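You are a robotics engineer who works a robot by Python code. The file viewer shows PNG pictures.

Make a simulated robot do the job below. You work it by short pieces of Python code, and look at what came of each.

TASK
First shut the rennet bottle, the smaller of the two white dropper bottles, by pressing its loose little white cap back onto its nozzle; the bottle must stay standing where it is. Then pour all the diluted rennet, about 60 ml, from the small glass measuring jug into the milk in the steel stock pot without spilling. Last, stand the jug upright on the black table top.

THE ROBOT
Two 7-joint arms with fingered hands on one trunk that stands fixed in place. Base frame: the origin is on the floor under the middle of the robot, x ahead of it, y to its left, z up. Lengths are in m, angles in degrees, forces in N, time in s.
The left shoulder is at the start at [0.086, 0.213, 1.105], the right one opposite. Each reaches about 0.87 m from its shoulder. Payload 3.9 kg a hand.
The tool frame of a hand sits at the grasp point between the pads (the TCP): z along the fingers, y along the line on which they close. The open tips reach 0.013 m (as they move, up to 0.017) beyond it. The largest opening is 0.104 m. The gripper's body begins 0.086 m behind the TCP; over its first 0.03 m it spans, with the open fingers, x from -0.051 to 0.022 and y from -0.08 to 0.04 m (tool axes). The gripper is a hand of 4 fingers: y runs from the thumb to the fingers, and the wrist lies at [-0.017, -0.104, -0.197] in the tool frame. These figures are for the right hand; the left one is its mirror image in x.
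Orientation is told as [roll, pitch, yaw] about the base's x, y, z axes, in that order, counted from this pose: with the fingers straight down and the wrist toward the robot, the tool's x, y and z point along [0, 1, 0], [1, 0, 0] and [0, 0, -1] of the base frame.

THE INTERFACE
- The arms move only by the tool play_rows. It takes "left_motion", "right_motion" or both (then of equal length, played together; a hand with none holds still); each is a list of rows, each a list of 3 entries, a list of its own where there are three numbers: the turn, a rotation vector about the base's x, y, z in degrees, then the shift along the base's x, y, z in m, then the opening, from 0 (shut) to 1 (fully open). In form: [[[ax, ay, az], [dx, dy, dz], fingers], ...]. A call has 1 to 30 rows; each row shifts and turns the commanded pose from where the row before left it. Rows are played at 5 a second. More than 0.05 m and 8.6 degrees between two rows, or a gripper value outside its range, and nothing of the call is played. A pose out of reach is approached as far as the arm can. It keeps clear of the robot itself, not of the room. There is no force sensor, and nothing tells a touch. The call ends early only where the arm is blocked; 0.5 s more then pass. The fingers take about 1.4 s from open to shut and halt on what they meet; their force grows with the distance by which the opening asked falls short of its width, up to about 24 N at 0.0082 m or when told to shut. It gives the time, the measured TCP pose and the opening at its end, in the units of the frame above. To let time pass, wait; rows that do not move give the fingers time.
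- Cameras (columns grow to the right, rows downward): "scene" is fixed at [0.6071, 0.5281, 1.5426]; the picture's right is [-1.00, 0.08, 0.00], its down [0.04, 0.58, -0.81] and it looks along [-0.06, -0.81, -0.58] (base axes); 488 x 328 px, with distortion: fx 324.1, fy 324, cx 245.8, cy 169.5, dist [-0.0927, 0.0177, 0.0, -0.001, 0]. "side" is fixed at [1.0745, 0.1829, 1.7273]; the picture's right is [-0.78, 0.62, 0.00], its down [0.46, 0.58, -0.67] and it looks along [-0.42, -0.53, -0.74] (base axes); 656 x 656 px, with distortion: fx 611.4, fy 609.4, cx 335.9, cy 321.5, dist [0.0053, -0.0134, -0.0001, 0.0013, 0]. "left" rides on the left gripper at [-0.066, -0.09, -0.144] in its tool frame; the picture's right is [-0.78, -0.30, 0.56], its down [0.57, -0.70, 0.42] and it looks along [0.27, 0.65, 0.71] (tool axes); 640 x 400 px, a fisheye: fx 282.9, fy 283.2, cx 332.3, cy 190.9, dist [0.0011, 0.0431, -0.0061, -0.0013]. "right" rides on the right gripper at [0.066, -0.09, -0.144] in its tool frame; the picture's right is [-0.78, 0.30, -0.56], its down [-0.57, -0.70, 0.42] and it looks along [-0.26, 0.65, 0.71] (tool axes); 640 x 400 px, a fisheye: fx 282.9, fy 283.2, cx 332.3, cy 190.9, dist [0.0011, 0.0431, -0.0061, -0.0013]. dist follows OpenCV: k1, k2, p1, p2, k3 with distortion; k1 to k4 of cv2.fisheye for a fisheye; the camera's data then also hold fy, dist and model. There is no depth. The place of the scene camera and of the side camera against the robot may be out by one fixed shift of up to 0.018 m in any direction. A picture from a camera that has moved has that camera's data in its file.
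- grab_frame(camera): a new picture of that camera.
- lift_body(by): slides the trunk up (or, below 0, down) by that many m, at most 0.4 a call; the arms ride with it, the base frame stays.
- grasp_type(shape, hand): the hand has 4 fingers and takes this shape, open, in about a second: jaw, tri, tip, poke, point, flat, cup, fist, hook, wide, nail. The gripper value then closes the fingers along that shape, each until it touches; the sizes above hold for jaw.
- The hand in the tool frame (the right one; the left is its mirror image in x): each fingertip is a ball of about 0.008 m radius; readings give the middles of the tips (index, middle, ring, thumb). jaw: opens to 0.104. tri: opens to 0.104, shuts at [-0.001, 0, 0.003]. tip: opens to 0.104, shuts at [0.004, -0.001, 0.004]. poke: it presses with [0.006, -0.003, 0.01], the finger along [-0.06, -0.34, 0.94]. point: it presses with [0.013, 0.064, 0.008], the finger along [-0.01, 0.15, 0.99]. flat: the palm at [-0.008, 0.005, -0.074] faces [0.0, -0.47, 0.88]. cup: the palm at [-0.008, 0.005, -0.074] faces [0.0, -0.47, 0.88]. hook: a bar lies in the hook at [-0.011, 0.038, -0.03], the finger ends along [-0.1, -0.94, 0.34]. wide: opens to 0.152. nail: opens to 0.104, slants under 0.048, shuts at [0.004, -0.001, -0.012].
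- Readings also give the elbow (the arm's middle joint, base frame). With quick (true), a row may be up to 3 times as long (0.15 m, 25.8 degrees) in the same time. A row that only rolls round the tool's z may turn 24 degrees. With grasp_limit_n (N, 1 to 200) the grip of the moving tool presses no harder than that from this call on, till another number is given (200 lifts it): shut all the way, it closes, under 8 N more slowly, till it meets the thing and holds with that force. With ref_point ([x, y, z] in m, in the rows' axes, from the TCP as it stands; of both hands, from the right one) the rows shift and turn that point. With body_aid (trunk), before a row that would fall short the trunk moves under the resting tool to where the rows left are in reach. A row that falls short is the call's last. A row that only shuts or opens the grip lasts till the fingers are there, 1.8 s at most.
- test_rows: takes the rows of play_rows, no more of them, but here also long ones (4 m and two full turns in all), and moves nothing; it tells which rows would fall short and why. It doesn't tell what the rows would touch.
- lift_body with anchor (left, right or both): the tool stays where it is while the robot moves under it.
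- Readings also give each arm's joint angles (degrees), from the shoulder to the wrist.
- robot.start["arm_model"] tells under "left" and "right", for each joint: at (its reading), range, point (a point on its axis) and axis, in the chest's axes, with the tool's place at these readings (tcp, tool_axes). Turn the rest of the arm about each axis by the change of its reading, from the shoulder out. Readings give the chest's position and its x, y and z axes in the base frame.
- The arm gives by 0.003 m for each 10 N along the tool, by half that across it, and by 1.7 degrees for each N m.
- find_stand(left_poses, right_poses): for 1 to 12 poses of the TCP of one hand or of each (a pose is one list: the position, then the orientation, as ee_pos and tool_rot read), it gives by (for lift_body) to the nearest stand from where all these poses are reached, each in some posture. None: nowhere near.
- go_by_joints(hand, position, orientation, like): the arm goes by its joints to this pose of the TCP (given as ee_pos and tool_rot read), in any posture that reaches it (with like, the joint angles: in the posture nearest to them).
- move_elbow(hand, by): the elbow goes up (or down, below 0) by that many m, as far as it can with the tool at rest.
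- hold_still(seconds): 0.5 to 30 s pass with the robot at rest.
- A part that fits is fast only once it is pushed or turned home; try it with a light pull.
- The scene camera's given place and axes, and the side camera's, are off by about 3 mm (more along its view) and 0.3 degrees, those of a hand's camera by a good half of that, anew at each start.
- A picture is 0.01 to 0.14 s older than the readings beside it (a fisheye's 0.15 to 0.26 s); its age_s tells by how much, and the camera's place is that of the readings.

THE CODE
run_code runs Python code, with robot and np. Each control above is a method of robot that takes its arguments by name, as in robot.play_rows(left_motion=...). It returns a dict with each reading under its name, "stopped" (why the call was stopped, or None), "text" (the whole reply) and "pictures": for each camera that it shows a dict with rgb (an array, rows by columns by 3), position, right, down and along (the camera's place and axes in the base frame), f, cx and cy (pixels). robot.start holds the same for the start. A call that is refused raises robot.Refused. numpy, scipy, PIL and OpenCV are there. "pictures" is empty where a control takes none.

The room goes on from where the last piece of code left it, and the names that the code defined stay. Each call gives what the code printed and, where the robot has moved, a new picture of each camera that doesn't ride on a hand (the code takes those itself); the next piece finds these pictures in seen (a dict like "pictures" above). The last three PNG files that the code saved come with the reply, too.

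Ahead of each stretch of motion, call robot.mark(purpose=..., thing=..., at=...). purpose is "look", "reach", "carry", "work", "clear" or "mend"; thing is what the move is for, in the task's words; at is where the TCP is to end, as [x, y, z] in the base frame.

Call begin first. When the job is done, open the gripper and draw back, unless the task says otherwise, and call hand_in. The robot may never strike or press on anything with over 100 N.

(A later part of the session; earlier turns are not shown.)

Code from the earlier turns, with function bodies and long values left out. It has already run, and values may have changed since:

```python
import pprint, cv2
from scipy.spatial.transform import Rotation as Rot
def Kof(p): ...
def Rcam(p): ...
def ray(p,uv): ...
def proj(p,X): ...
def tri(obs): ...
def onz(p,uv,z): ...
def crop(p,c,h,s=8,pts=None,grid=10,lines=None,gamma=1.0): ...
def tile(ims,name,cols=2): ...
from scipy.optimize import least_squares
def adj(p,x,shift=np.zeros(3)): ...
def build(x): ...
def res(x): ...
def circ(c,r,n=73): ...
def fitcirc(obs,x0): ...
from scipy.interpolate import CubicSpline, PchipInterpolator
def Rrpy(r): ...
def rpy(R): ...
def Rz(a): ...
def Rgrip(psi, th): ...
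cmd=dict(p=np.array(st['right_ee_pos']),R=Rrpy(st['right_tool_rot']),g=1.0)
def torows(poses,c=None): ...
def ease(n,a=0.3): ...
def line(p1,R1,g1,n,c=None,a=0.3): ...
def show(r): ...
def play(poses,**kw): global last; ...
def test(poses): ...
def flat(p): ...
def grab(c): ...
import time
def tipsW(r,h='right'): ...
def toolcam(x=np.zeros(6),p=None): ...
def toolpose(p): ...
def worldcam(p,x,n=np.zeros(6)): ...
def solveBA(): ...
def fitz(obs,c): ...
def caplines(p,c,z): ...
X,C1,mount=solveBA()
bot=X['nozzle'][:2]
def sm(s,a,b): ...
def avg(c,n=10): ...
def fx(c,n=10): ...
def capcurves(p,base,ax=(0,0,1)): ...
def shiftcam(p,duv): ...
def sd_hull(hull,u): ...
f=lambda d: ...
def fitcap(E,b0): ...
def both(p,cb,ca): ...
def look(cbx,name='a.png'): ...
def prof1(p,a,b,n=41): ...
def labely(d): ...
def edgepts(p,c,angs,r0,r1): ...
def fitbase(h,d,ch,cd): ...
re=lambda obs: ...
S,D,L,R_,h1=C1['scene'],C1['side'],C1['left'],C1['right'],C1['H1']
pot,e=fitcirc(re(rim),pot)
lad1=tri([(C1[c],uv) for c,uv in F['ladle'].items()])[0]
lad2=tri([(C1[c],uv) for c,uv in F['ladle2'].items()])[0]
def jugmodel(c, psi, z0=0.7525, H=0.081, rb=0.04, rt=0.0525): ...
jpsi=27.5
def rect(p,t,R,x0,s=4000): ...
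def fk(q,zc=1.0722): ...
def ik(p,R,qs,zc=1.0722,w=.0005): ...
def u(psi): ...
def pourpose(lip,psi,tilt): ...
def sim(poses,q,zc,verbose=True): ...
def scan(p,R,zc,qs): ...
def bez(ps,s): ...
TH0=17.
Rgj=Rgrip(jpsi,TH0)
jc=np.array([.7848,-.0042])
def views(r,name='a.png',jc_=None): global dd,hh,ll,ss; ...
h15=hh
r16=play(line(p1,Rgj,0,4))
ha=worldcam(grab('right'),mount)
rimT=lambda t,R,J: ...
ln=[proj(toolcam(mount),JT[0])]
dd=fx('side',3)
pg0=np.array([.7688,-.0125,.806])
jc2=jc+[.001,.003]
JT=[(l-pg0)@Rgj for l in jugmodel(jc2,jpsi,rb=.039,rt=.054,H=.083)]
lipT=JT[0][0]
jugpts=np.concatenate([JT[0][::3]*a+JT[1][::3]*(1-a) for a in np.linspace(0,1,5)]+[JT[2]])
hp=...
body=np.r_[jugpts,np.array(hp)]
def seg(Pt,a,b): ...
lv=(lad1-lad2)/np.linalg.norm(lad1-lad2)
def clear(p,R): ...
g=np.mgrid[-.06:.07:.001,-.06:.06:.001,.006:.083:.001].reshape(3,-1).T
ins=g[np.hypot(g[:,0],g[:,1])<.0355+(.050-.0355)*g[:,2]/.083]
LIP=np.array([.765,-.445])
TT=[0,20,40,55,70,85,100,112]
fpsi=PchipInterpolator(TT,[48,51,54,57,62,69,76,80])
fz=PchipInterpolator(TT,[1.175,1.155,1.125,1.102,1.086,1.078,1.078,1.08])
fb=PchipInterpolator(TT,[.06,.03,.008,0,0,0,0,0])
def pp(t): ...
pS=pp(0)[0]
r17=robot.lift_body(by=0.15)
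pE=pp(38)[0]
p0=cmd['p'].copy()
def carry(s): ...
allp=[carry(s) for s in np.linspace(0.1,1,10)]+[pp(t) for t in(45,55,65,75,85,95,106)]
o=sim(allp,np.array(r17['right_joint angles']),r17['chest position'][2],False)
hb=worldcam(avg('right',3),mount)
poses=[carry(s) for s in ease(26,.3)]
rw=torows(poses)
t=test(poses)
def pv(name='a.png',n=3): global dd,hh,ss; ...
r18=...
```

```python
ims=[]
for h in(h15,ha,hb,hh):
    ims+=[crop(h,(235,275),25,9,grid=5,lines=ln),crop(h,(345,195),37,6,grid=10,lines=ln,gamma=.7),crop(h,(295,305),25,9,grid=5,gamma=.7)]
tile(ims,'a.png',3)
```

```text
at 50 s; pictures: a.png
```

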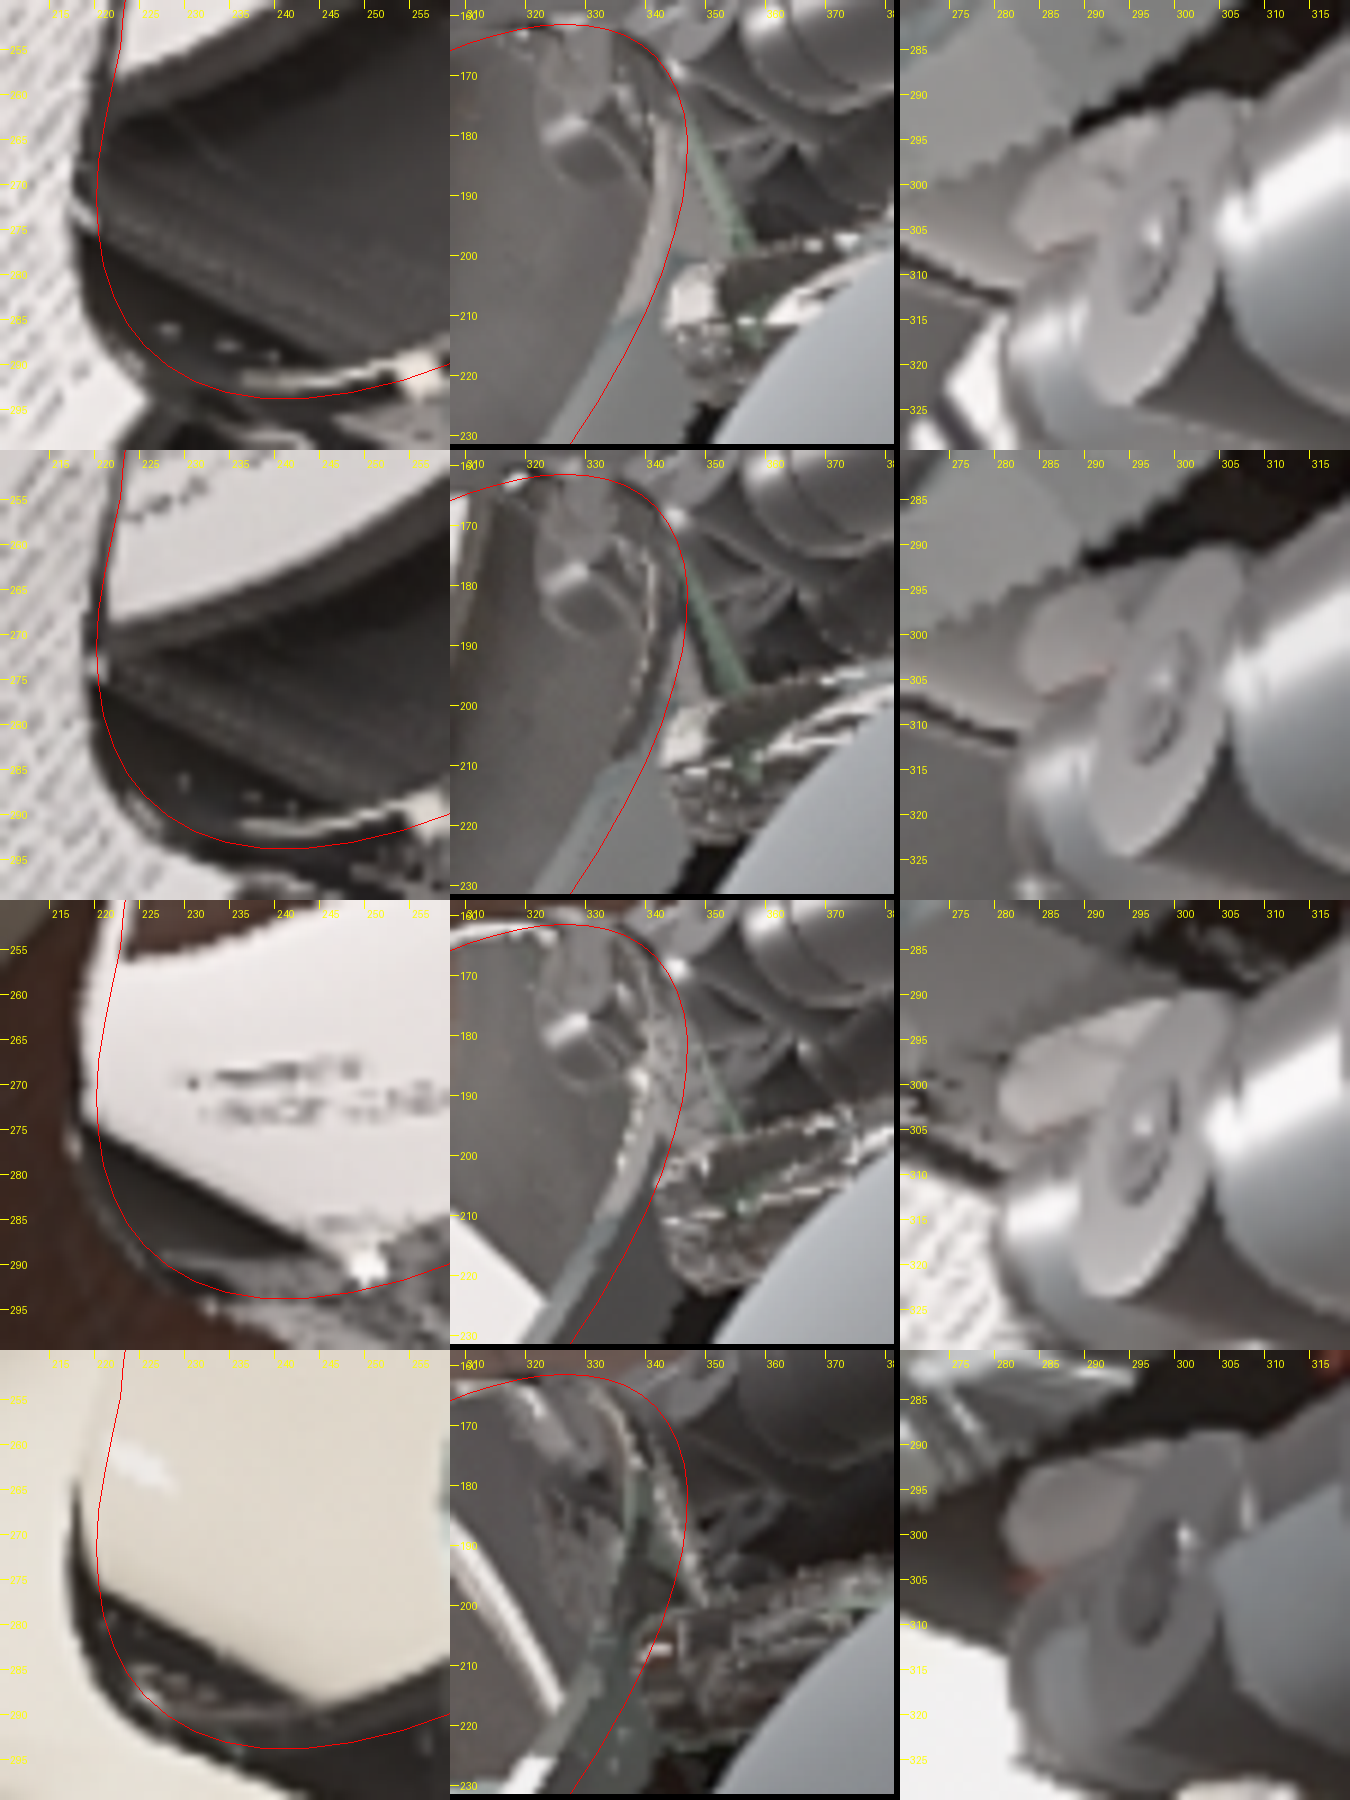

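```python
h18=hh;d18=dd
a0=avg('right',4)
rr=robot.hold_still(seconds=1.5); show(rr)
a1=avg('right',4)
def flow(a,b,c,h=14):
    x,y=c;A=cv2.cvtColor(a['rgb'],cv2.COLOR_RGB2GRAY).astype(np.float32);B=cv2.cvtColor(b['rgb'],cv2.COLOR_RGB2GRAY).astype(np.float32)
    W=np.eye(2,3,dtype=np.float32)
    try: cc,W=cv2.findTransformECC(A[y-h:y+h,x-h:x+h],B[y-h:y+h,x-h:x+h],W,cv2.MOTION_TRANSLATION,(3,100,1e-6),None,3)
    except Exception as e: return None
    return W[:,2].round(2),round(cc,3)
for c in[(225,285),(345,208),(295,305),(320,170),(400,140)]: print(c,flow(h18,a0,c),flow(a0,a1,c))
tile([crop(d18,(232,190),60,8,grid=10,gamma=.7,lines=[proj(d18,cmd['p']+l@cmd['R'].T) for l in JT]),crop(h18,(290,230),80,6,grid=10,gamma=.7)],'a.png',2)
```

```text
t 51.3 stopped None pos [0.7092, -0.5223, 1.1557] rot [35.0, 0.1, -36.6] w 0.0869 cmd [ 0.71   -0.5224  1.1573] [ 35.       0.     -36.3366]
 tips [[0.0117, 0.0529, 0.0043], [-0.0105, 0.0456, 0.0051], [-0.034, 0.0454, 0.0], [-0.0011, -0.0488, 0.0025]] 
 q [46.6, 75.3, -23.4, 71.3, 77.4, -58.5, 49.7] elbow [0.2264, -0.4759, 1.2115] chest [0.0008, -0.0009, 1.2212]
(225, 285) (array([-0.  , -0.01], dtype=float32), 1.0) (array([-0.03,  3.99], dtype=float32), 0.995)
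(345, 208) (array([-0., -0.], dtype=float32), 1.0) (array([-1.6 ,  2.64], dtype=float32), 0.885)
(295, 305) (array([-0.01,  0.01], dtype=float32), 1.0) (array([1.3 , 1.69], dtype=float32), 0.89)
(320, 170) (array([ 0., -0.], dtype=float32), 1.0) (array([-2.45,  2.55], dtype=float32), 0.918)
(400, 140) (array([ 0.01, -0.01], dtype=float32), 1.0) (array([0.01, 0.38], dtype=float32), 0.989)
at 51 s; pictures: scene, side, a.png
```

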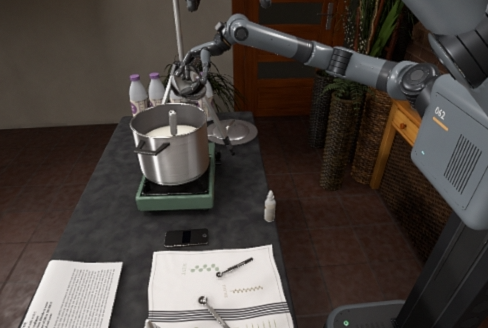

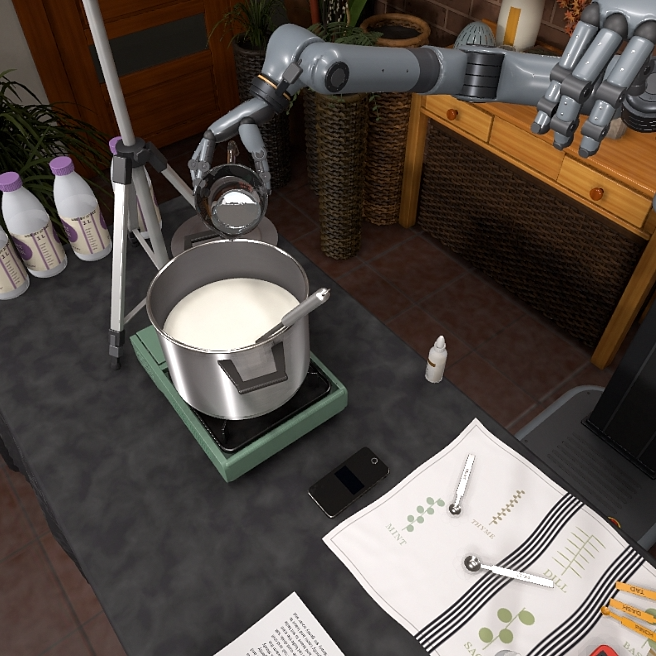

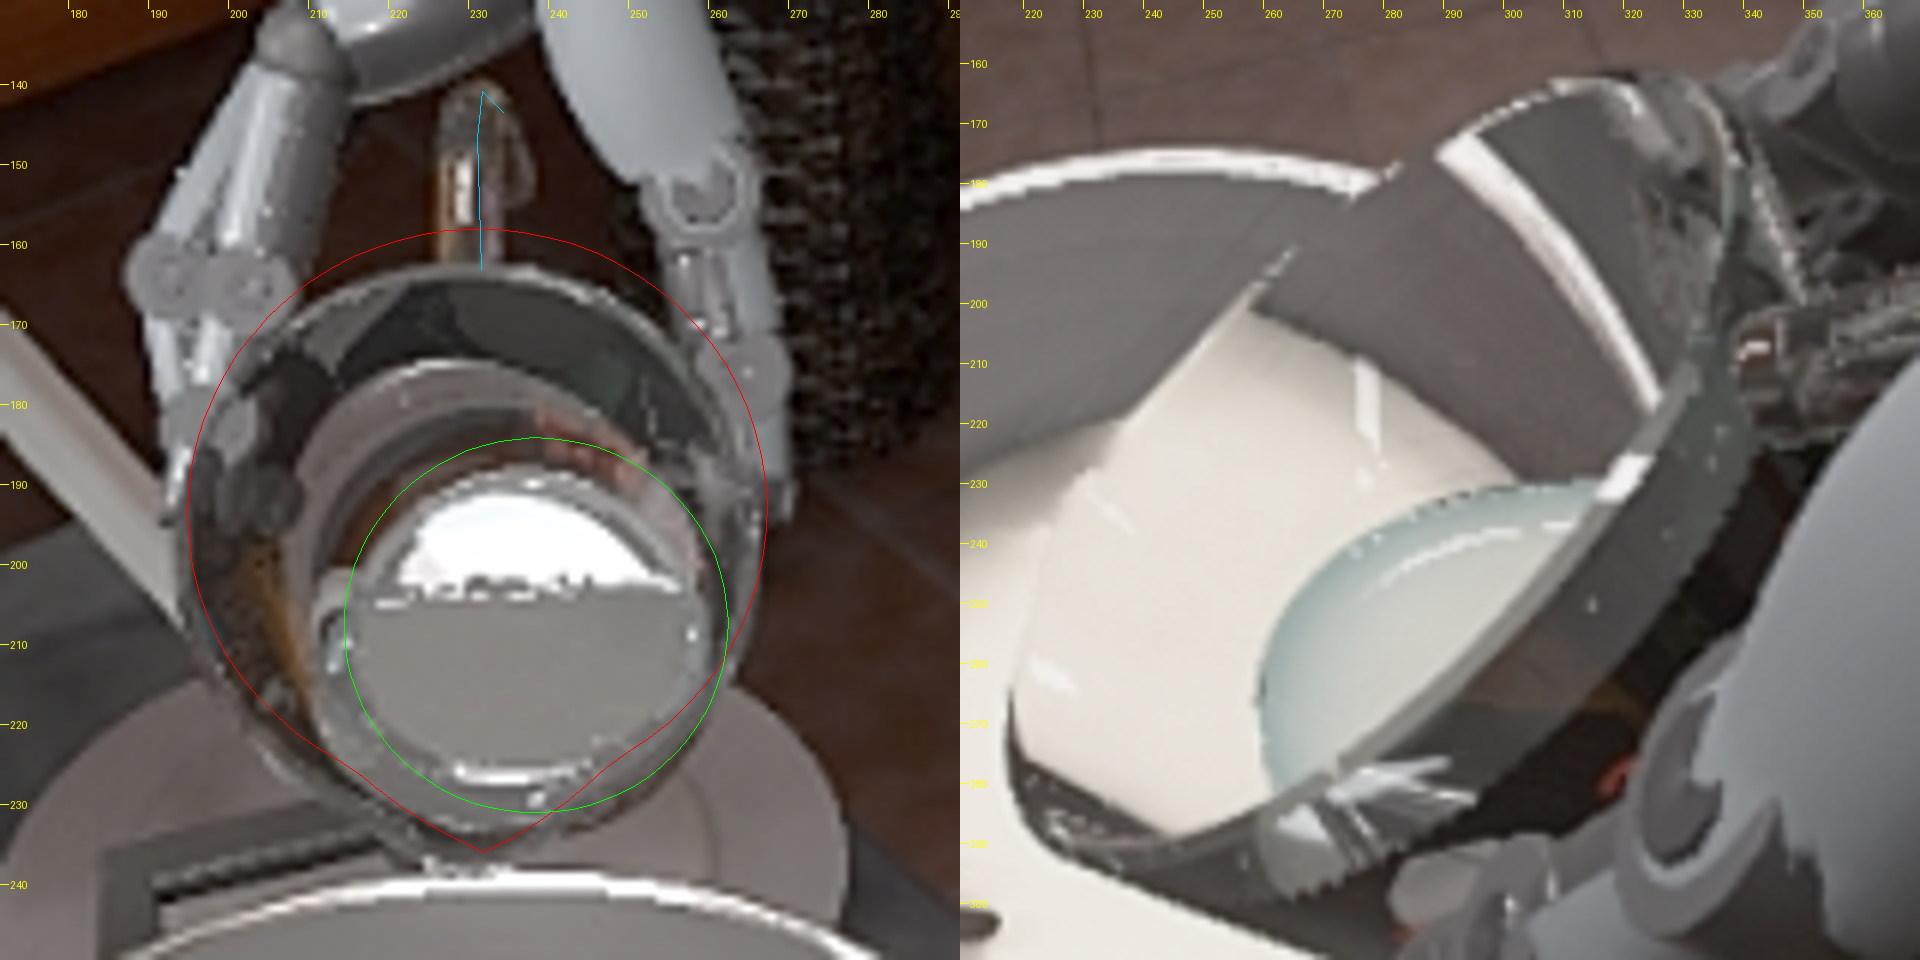

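```python
d19=fx('side',4); h19=worldcam(a1,mount)
for c in[(230,165),(200,215),(262,215),(231,148),(268,188),(193,188),(200,135),(231,234),(240,110)]: print(c,flow(d18,d19,c,8))
tile([crop(h,(285,230),80,5,grid=10,gamma=.7,lines=ln) for h in(h18,h19)]+[crop(d,(232,190),57,7,grid=10,gamma=.6) for d in(d18,d19)],'a.png',2)
```

```text
(230, 165) (array([1.05, 0.77], dtype=float32), 0.872)
(200, 215) (array([0.46, 0.3 ], dtype=float32), 0.904)
(262, 215) (array([0.56, 0.26], dtype=float32), 0.968)
(231, 148) (array([ 0.72, -0.19], dtype=float32), 0.946)
(268, 188) (array([ 0.2 , -0.12], dtype=float32), 0.985)
(193, 188) (array([0.75, 0.6 ], dtype=float32), 0.99)
(200, 135) (array([-0.23, -0.08], dtype=float32), 0.999)
(231, 234) (array([0.19, 0.33], dtype=float32), 0.889)
(240, 110) (array([-0.48,  0.01], dtype=float32), 0.991)
at 51 s; pictures: a.png
```

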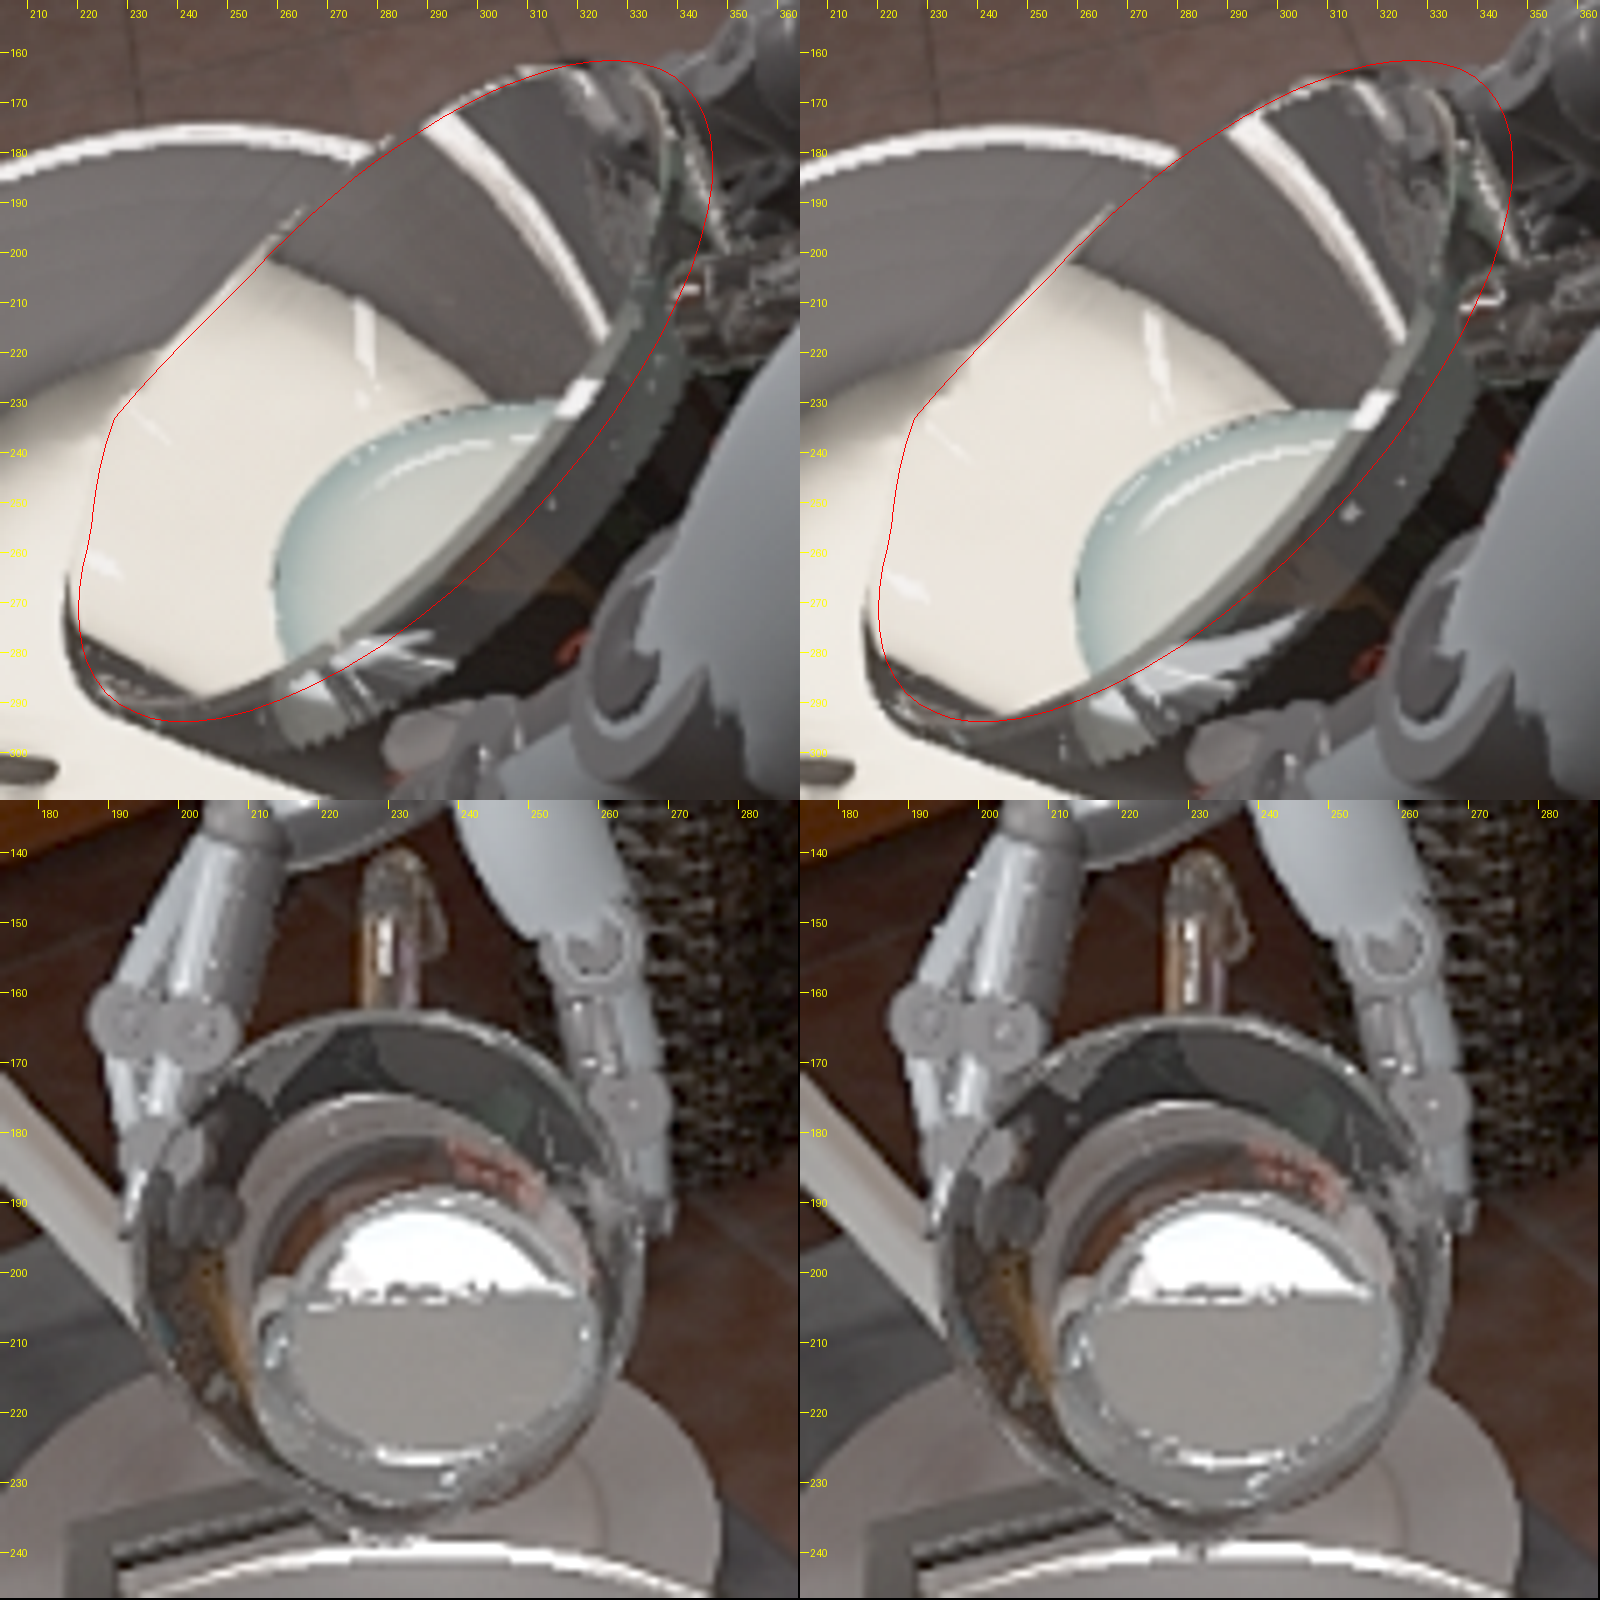

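```python
tc=toolcam(mount)
ax0=Rgj.T@np.array([0,0,1.]); fw0=Rgj.T@u(jpsi); c0=Rgj.T@(np.array([*jc2,.806])-pg0); print('centre at thumb level',c0)
def moved(x,Pts): return c0+x[:3]/1000+(Pts-c0)@Rot.from_rotvec(np.radians(x[3:])).as_matrix().T
ims=[]
for h in(h15,hb,h18,h19):
    ims+=[crop(h,(320,190),40,6,grid=10,gamma=.7),crop(h,(250,265),40,6,grid=10,gamma=.8),crop(h,(300,260),40,6,grid=10,gamma=.55)]
tile(ims,'a.png',3)
```

```text
centre at thumb level [ 0.0059 -0.0022  0.0194]
at 51 s; pictures: a.png
```

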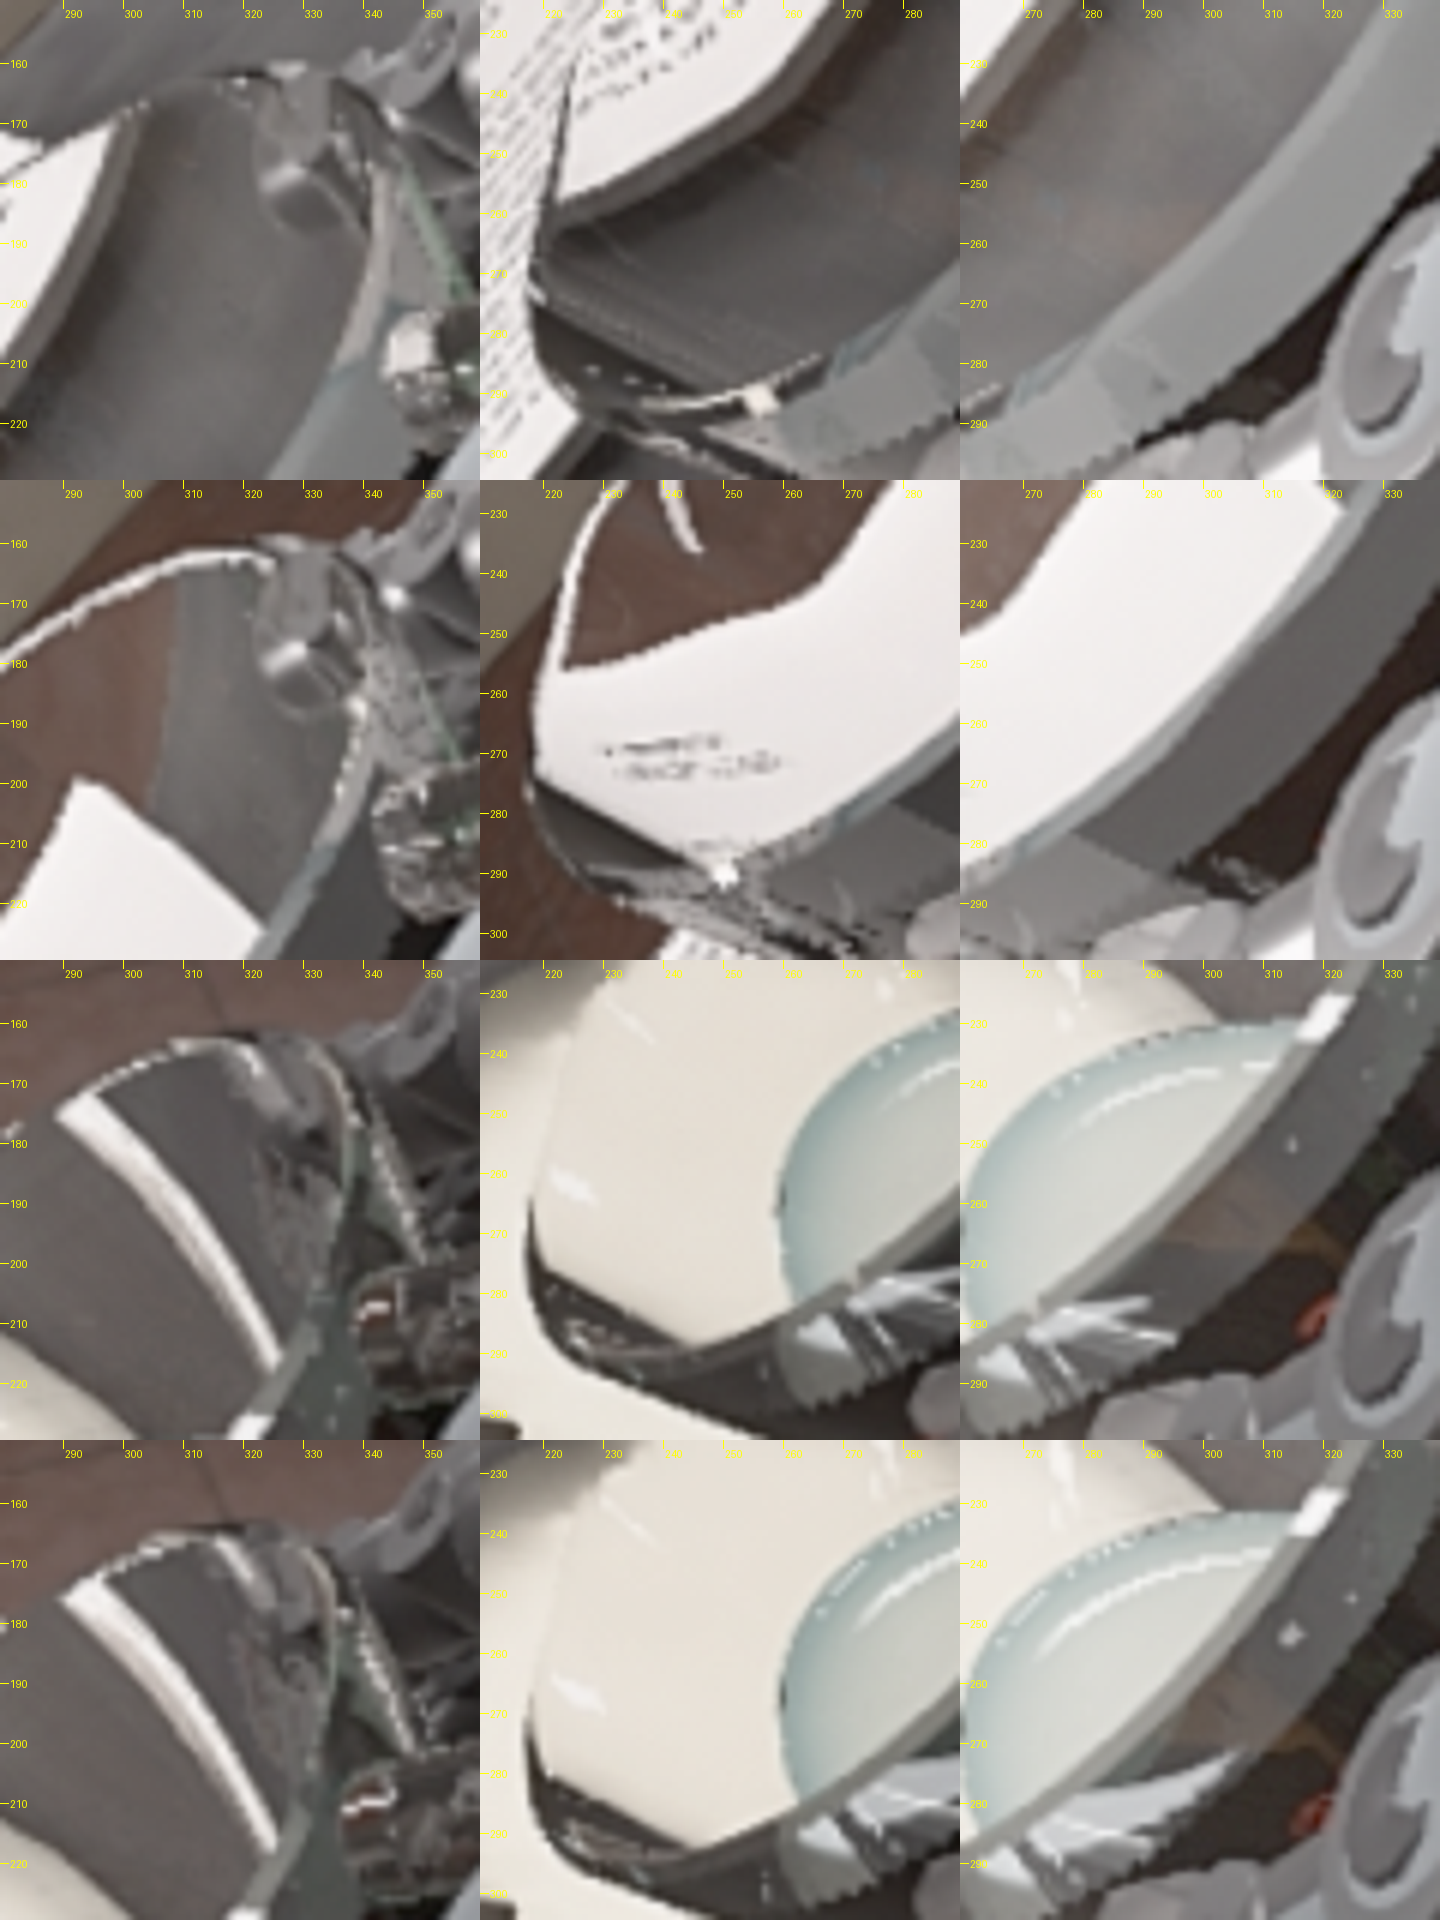

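```python
IN={'15':[(341,187),(338,202),(331,215),(320,235),(310,247),(290,268),(275,279)],'17':[(339,188),(335,203),(323,225),(310,244.5),(290,266),(270,280)],'18':[(336,180),(333,198),(325.5,215),(315,232),(300,251.5),(280,270),(260,283),(246,289)],'19':[(334,182),(331.5,200),(325.5,216),(314.5,234),(300,253),(280,273),(260,286),(246,292)]}
OUT={'15':[(217.5,268),(218,280),(221,289),(226,294),(300,168.5),(310,163.5),(322,160.7)],'17':[(217.5,265),(217,278),(220,287),(226,293),(282,177),(300,166),(315,161)],'18':[(217,268),(217,280),(220,287.5),(226,292),(291,171),(305,164),(320,161.5)],'19':[(217,272),(217,284),(220,291),(226,295.5),(291,172.5),(305,166),(320,163.5)]}
def rimc(r): return (circ([*jc2,.8355],r,181)-pg0)@Rgj
def fitjug(i_,o_,ro=.0545,ri=.0515):
    def f(x):
        a=proj(tc,moved(x,rimc(ri)));b=proj(tc,moved(x,rimc(ro)))
        return np.r_[[sd_hull(a,q)/.6 for q in i_],[sd_hull(b,q)/.6 for q in o_],x[:3]/5,x[3:]/4]
    J=lambda x:np.array([(f(x+e)-f(x-e))/.2 for e in np.eye(6)*.1]).T
    s=least_squares(f,np.zeros(6),jac=J);return s.x.round(1),np.sqrt(np.diag(np.linalg.inv(s.jac.T@s.jac))).round(1),round(s.cost,1)
for k in IN: print(k,*fitjug(IN[k],OUT[k]))
```

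```text
15 [ 1.1  1.2 -1.2 -0.1 -0.3 -0.2] [0.2 0.5 1.  3.8 0.4 1.2] 2.4
17 [ 1.9  2.2  0.2  0.5 -0.1 -0.9] [0.2 0.5 1.1 3.8 0.4 1.2] 1.8
18 [ 2.1  3.3  3.2 -0.6 -0.6 -0.4] [0.2 0.4 0.9 3.8 0.4 1.1] 2.1
19 [ 1.5  2.   4.3 -0.2 -1.  -1. ] [0.2 0.4 0.9 3.8 0.4 1.1] 1.7
at 51 s; pictures: none, as the robot has not moved
```

```python
tile([crop(R_,(295,245),30,10),crop(L,(615,160),25,12),crop(S,(218,155),20,15)],'a.png',3)
print(tri([(R_,(287,249)),(L,(618,160))]),tri([(R_,(305,256)),(L,(633,147))]))
ZC=r18['chest position'][2]
for psi in(45,55,65,75):
    Cj=np.array([.55,-.44]); pd=np.array([*Cj,.8062])-.025*u(psi); p0=cmd['p'].copy(); ps0=float(fpsi(38))
    def down(s): return (bez([p0,p0+[-.10,.03,.01],pd+[-.03,0,.36],pd+[-.01,0,.15],pd],s),Rgrip(ps0+(psi-ps0)*s,TH0+38*(1-sm(s,-.05,.42))),0.)
    allp=[down(s) for s in np.linspace(.1,1,10)]
    o=sim(allp,np.array(rr['right_joint angles']),ZC,False); print(psi)
    for a,b in zip(allp,o): print(np.round(a[0],3),clear(a[0],a[1]),np.round(b[0]).astype(int),round(b[1],4),np.round(b[3][3],2))
    t=test(allp)
```

```text
(array([ 0.6498, -0.5603,  0.7721]), [array([-0.5,  0.2]), array([-0. , -0.6])]) (array([ 0.6434, -0.6012,  0.8006]), [array([-1.5,  0.6]), array([-0. , -1.8])])
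45
[ 0.67 -0.51  1.16] [0.029 0.141 0.351 0.244 0.148] [ 26  83 -10  85  85 -50  57] 0.0 [ 0.16 -0.5   1.21]
[ 0.632 -0.498  1.157] [0.036 0.152 0.324 0.248 0.17 ] [  3  77  13  96  85 -44  61] 0.0 [ 0.11 -0.51  1.16]
[ 0.598 -0.487  1.146] [0.044 0.166 0.298 0.246 0.188] [ -9  67  24 105  85 -39  62] 0.0 [ 0.07 -0.49  1.12]
[ 0.57  -0.478  1.124] [0.052 0.176 0.268 0.231 0.199] [-16  59  28 111  85 -35  60] 0.0 [ 0.03 -0.48  1.08]
[ 0.549 -0.47   1.091] [0.066 0.179 0.233 0.202 0.202] [-21  54  28 115  83 -32  59] 0.0 [ 0.01 -0.46  1.07]
[ 0.535 -0.465  1.047] [0.071 0.18  0.196 0.163 0.196] [-24  50  26 116  82 -29  55] 0.0 [-0.01 -0.45  1.06]
[ 0.528 -0.461  0.993] [0.074 0.18  0.162 0.117 0.181] [-25  45  22 114  83 -25  47] 0.0 [-0.02 -0.43  1.04]
[ 0.526 -0.459  0.933] [0.076 0.18  0.142 0.074 0.16 ] [-23  40  18 108  88 -24  34] 0.0 [-0.01 -0.41  1.02]
[ 0.528 -0.458  0.869] [0.073 0.184 0.131 0.055 0.137] [-18  33  18  98  95 -27  18] 0.0 [ 0.   -0.38  0.99]
[ 0.532 -0.458  0.806] [0.069 0.204 0.128 0.041 0.12 ] [-12  25  21  86 101 -31   1] 0.0 [ 0.03 -0.36  0.97]
every row is in reach
right fingertips at the last pose, as now bent (base frame): [[0.575, -0.489, 0.816], [0.565, -0.489, 0.794], [0.557, -0.497, 0.774], [0.499, -0.421, 0.804]]
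55
[ 0.67 -0.51  1.16] [0.029 0.141 0.351 0.244 0.147] [ 27  82  -9  84  86 -51  55] 0.0 [ 0.16 -0.5   1.2 ]
[ 0.633 -0.499  1.157] [0.036 0.152 0.325 0.248 0.168] [  5  77  12  94  89 -45  56] 0.0 [ 0.11 -0.51  1.17]
[ 0.599 -0.488  1.146] [0.044 0.167 0.298 0.246 0.186] [ -7  67  24 102  91 -41  55] 0.0 [ 0.07 -0.49  1.12]
[ 0.572 -0.48   1.124] [0.052 0.176 0.269 0.231 0.196] [-13  59  29 107  94 -39  51] 0.0 [ 0.04 -0.48  1.09]
[ 0.551 -0.472  1.091] [0.065 0.18  0.234 0.201 0.198] [-17  55  30 110  94 -38  47] 0.0 [ 0.02 -0.47  1.07]
[ 0.538 -0.467  1.047] [0.071 0.182 0.197 0.162 0.191] [-20  50  28 110  95 -37  41] 0.0 [ 0.01 -0.45  1.05]
[ 0.531 -0.463  0.993] [0.074 0.182 0.163 0.117 0.176] [-19  44  26 107  97 -37  31] 0.0 [ 0.   -0.43  1.03]
[ 0.529 -0.461  0.933] [0.075 0.18  0.144 0.072 0.156] [-17  39  23 100 100 -38  20] 0.0 [ 0.01 -0.41  1.01]
[ 0.532 -0.461  0.869] [0.073 0.183 0.132 0.052 0.133] [-12  33  23  90 103 -41   7] 0.0 [ 0.03 -0.39  0.99]
[ 0.536 -0.46   0.806] [0.069 0.204 0.129 0.04  0.112] [ -6  29  24  76 106 -46  -7] 0.0 [ 0.07 -0.37  0.97]
every row is in reach
right fingertips at the last pose, as now bent (base frame): [[0.583, -0.484, 0.816], [0.574, -0.485, 0.794], [0.567, -0.495, 0.774], [0.496, -0.43, 0.804]]
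65
[ 0.67 -0.51  1.16] [0.029 0.14  0.351 0.244 0.147] [ 27  82  -9  84  87 -51  53] 0.0 [ 0.16 -0.5   1.2 ]
[ 0.633 -0.499  1.157] [0.036 0.152 0.325 0.248 0.167] [  7  77  12  92  92 -47  52] 0.0 [ 0.12 -0.5   1.17]
[ 0.601 -0.489  1.146] [0.043 0.167 0.299 0.246 0.184] [ -4  67  24  99  97 -44  49] 0.0 [ 0.08 -0.49  1.12]
[ 0.574 -0.481  1.124] [0.051 0.176 0.269 0.231 0.194] [-10  60  29 103 100 -44  44] 0.0 [ 0.06 -0.48  1.09]
[ 0.554 -0.474  1.091] [0.064 0.182 0.235 0.201 0.195] [-13  55  30 105 102 -44  39] 0.0 [ 0.04 -0.47  1.07]
[ 0.541 -0.469  1.047] [0.069 0.184 0.198 0.161 0.188] [-15  50  29 104 104 -45  31] 0.0 [ 0.03 -0.45  1.05]
[ 0.534 -0.465  0.993] [0.072 0.182 0.165 0.113 0.173] [-14  45  27  99 105 -47  22] 0.0 [ 0.03 -0.44  1.03]
[ 0.533 -0.464  0.933] [0.074 0.179 0.145 0.065 0.151] [-11  41  25  91 107 -50  11] 0.0 [ 0.04 -0.42  1.01]
[ 0.535 -0.463  0.869] [0.071 0.183 0.133 0.045 0.127] [ -6  36  24  79 109 -54   0] 0.0 [ 0.07 -0.4   0.99]
[ 0.539 -0.463  0.806] [0.066 0.204 0.13  0.034 0.102] [  2  34  24  62 110 -59 -13] 0.0 [ 0.11 -0.39  0.99]
every row is in reach
right fingertips at the last pose, as now bent (base frame): [[0.59, -0.477, 0.816], [0.581, -0.48, 0.794], [0.576, -0.491, 0.774], [0.496, -0.439, 0.804]]
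75
[ 0.671 -0.511  1.16 ] [0.029 0.14  0.352 0.244 0.147] [ 28  81  -9  83  88 -52  51] 0.0 [ 0.17 -0.5   1.2 ]
[ 0.634 -0.5    1.157] [0.036 0.152 0.325 0.248 0.167] [  9  77  11  90  95 -48  48] 0.0 [ 0.12 -0.5   1.17]
[ 0.602 -0.49   1.146] [0.043 0.167 0.299 0.246 0.183] [ -1  67  23  95 101 -48  43] 0.0 [ 0.09 -0.49  1.12]
[ 0.576 -0.481  1.124] [0.051 0.175 0.27  0.231 0.192] [ -6  60  28  98 106 -49  37] 0.0 [ 0.07 -0.48  1.09]
[ 0.557 -0.475  1.091] [0.063 0.182 0.235 0.2   0.194] [ -9  56  30  99 108 -51  32] 0.0 [ 0.06 -0.47  1.07]
[ 0.544 -0.47   1.047] [0.064 0.184 0.199 0.159 0.185] [-10  52  29  97 110 -53  24] 0.0 [ 0.05 -0.46  1.05]
[ 0.538 -0.467  0.993] [0.067 0.18  0.165 0.11  0.168] [ -8  47  27  91 111 -56  15] 0.0 [ 0.06 -0.44  1.03]
[ 0.537 -0.465  0.933] [0.067 0.178 0.146 0.059 0.146] [ -4  43  24  82 112 -60   5] 0.0 [ 0.08 -0.43  1.02]
[ 0.539 -0.464  0.869] [0.064 0.182 0.135 0.038 0.118] [  3  40  22  66 112 -66  -7] 0.0 [ 0.11 -0.42  1.01]
[ 0.544 -0.464  0.806] [0.059 0.203 0.131 0.029 0.094] [ 16  39  22  40 110 -74 -23] 0.0001 [ 0.17 -0.41  1.02]
every row is in reach
right fingertips at the last pose, as now bent (base frame): [[0.596, -0.47, 0.816], [0.588, -0.474, 0.794], [0.585, -0.485, 0.774], [0.496, -0.449, 0.804]]
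at 51 s; pictures: scene, side, a.png
```

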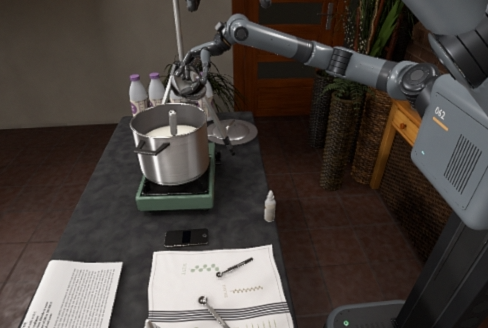

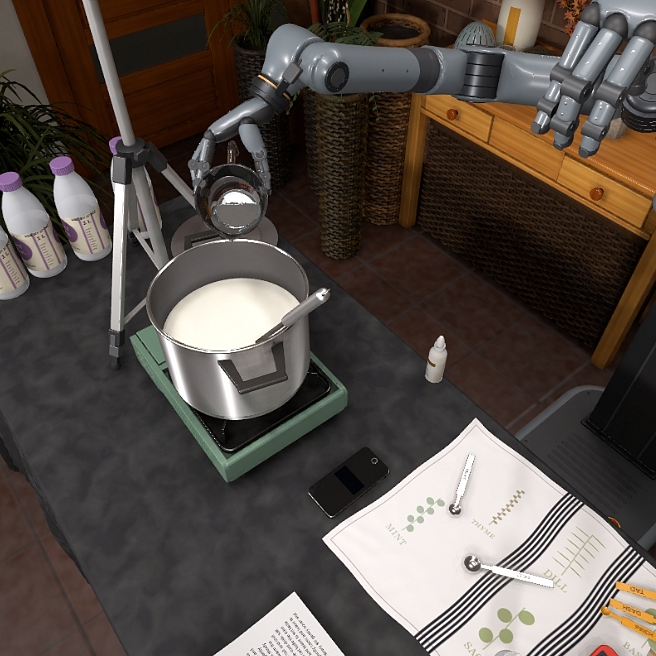

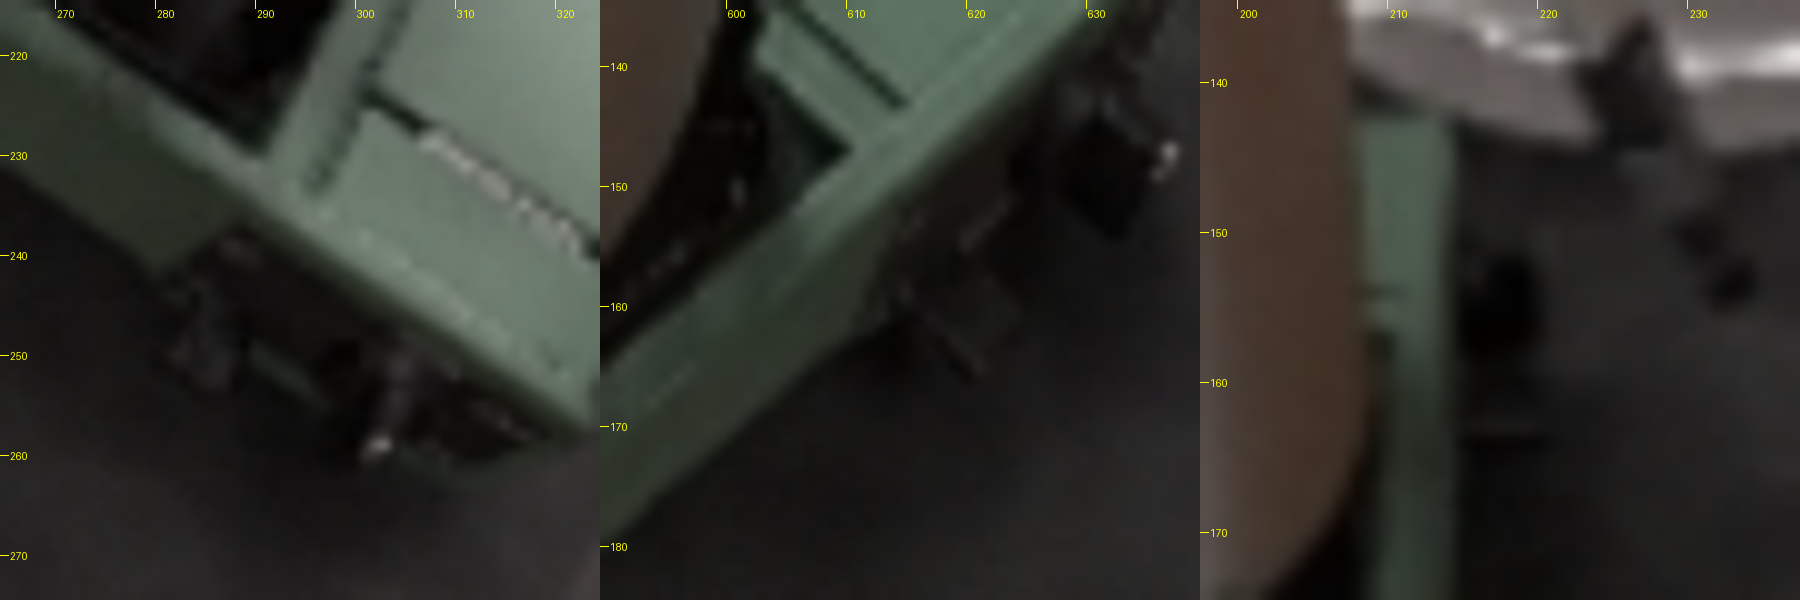

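```python
psd=55.; Cj=np.array([.55,-.42]); pd=np.array([*Cj,.8065])-.026*u(psd); p0=cmd['p'].copy(); ps0=float(fpsi(38))
n=21; tt=(np.arange(n)+.5)/n; v=np.sin(np.minimum(1,tt/.2)*np.pi/2)*np.minimum(1,(1-tt)/.45)**1.3; ssn=np.cumsum(v)/v.sum()
poses=[(bez([p0,p0+[-.10,.03,.01],pd+[-.03,0,.36],pd+[-.005,0,.13],pd],s),Rgrip(ps0+(psd-ps0)*s,TH0+38*(1-sm((i+1)/9,0,1))),0.) for i,s in enumerate(ssn)]
rw=torows(poses);print([round(np.linalg.norm(r[1]),3) for r in rw],max(np.linalg.norm(r[0]) for r in rw)); print(np.min([clear(a[0],a[1]) for a in poses],0))
t=test(poses)
if 'short' not in t['text'] and max(np.linalg.norm(r[1]) for r in rw)<.05:
    robot.mark(purpose='mend',thing='small glass measuring jug',at=pd.tolist())
    r20=play(poses); time.sleep(.3)
    h20=worldcam(avg('right',3),mount); s20,d20,l20=fx('scene',3),fx('side',3),grab('left')
    J=jugmodel(Cj,psd,z0=.751,rb=.039,rt=.054,H=.083)
    c=[*Cj,.8]
    tile([crop(h20,(300,235),(100,90),4,grid=20,lines=ln),crop(d20,proj(d20,c),(66,60),6,grid=20,gamma=.6,lines=[proj(d20,l) for l in J]),crop(s20,proj(s20,c),(40,36),10,grid=10,gamma=.6,lines=[proj(s20,l) for l in J]),crop(l20,proj(l20,c),(50,45),8,grid=10,gamma=.6,lines=[proj(l20,l) for l in J])],'a.png',2)
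```

```text
[np.float64(0.006), np.float64(0.016), np.float64(0.024), np.float64(0.028), np.float64(0.027), np.float64(0.026), np.float64(0.027), np.float64(0.028), np.float64(0.031), np.float64(0.035), np.float64(0.039), np.float64(0.042), np.float64(0.038), np.float64(0.032), np.float64(0.027), np.float64(0.021), np.float64(0.015), np.float64(0.011), np.float64(0.007), np.float64(0.003), np.float64(0.001)] 6.30797614549674
[0.025 0.138 0.111 0.041 0.129]
every row is in reach
right fingertips at the last pose, as now bent (base frame): [[0.583, -0.465, 0.816], [0.573, -0.466, 0.794], [0.566, -0.476, 0.774], [0.496, -0.411, 0.804]]
t 56.0 stopped None pos [0.5337, -0.4417, 0.8073] rot [73.3, 0.0, -34.9] w 0.0861 cmd [ 0.5351 -0.4413  0.8065] [ 73.  -0. -35.]
 tips [[0.0114, 0.0542, 0.0036], [-0.0113, 0.0473, 0.0052], [-0.034, 0.0454, 0.0], [0.0005, -0.0469, 0.0044]] 
 q [-9.2, 31.6, 17.8, 79.5, 112.0, -40.1, -6.8] elbow [0.0514, -0.3813, 0.9805] chest [0.0004, -0.0001, 1.2223]
at 56 s; pictures: scene, side, a.png
```

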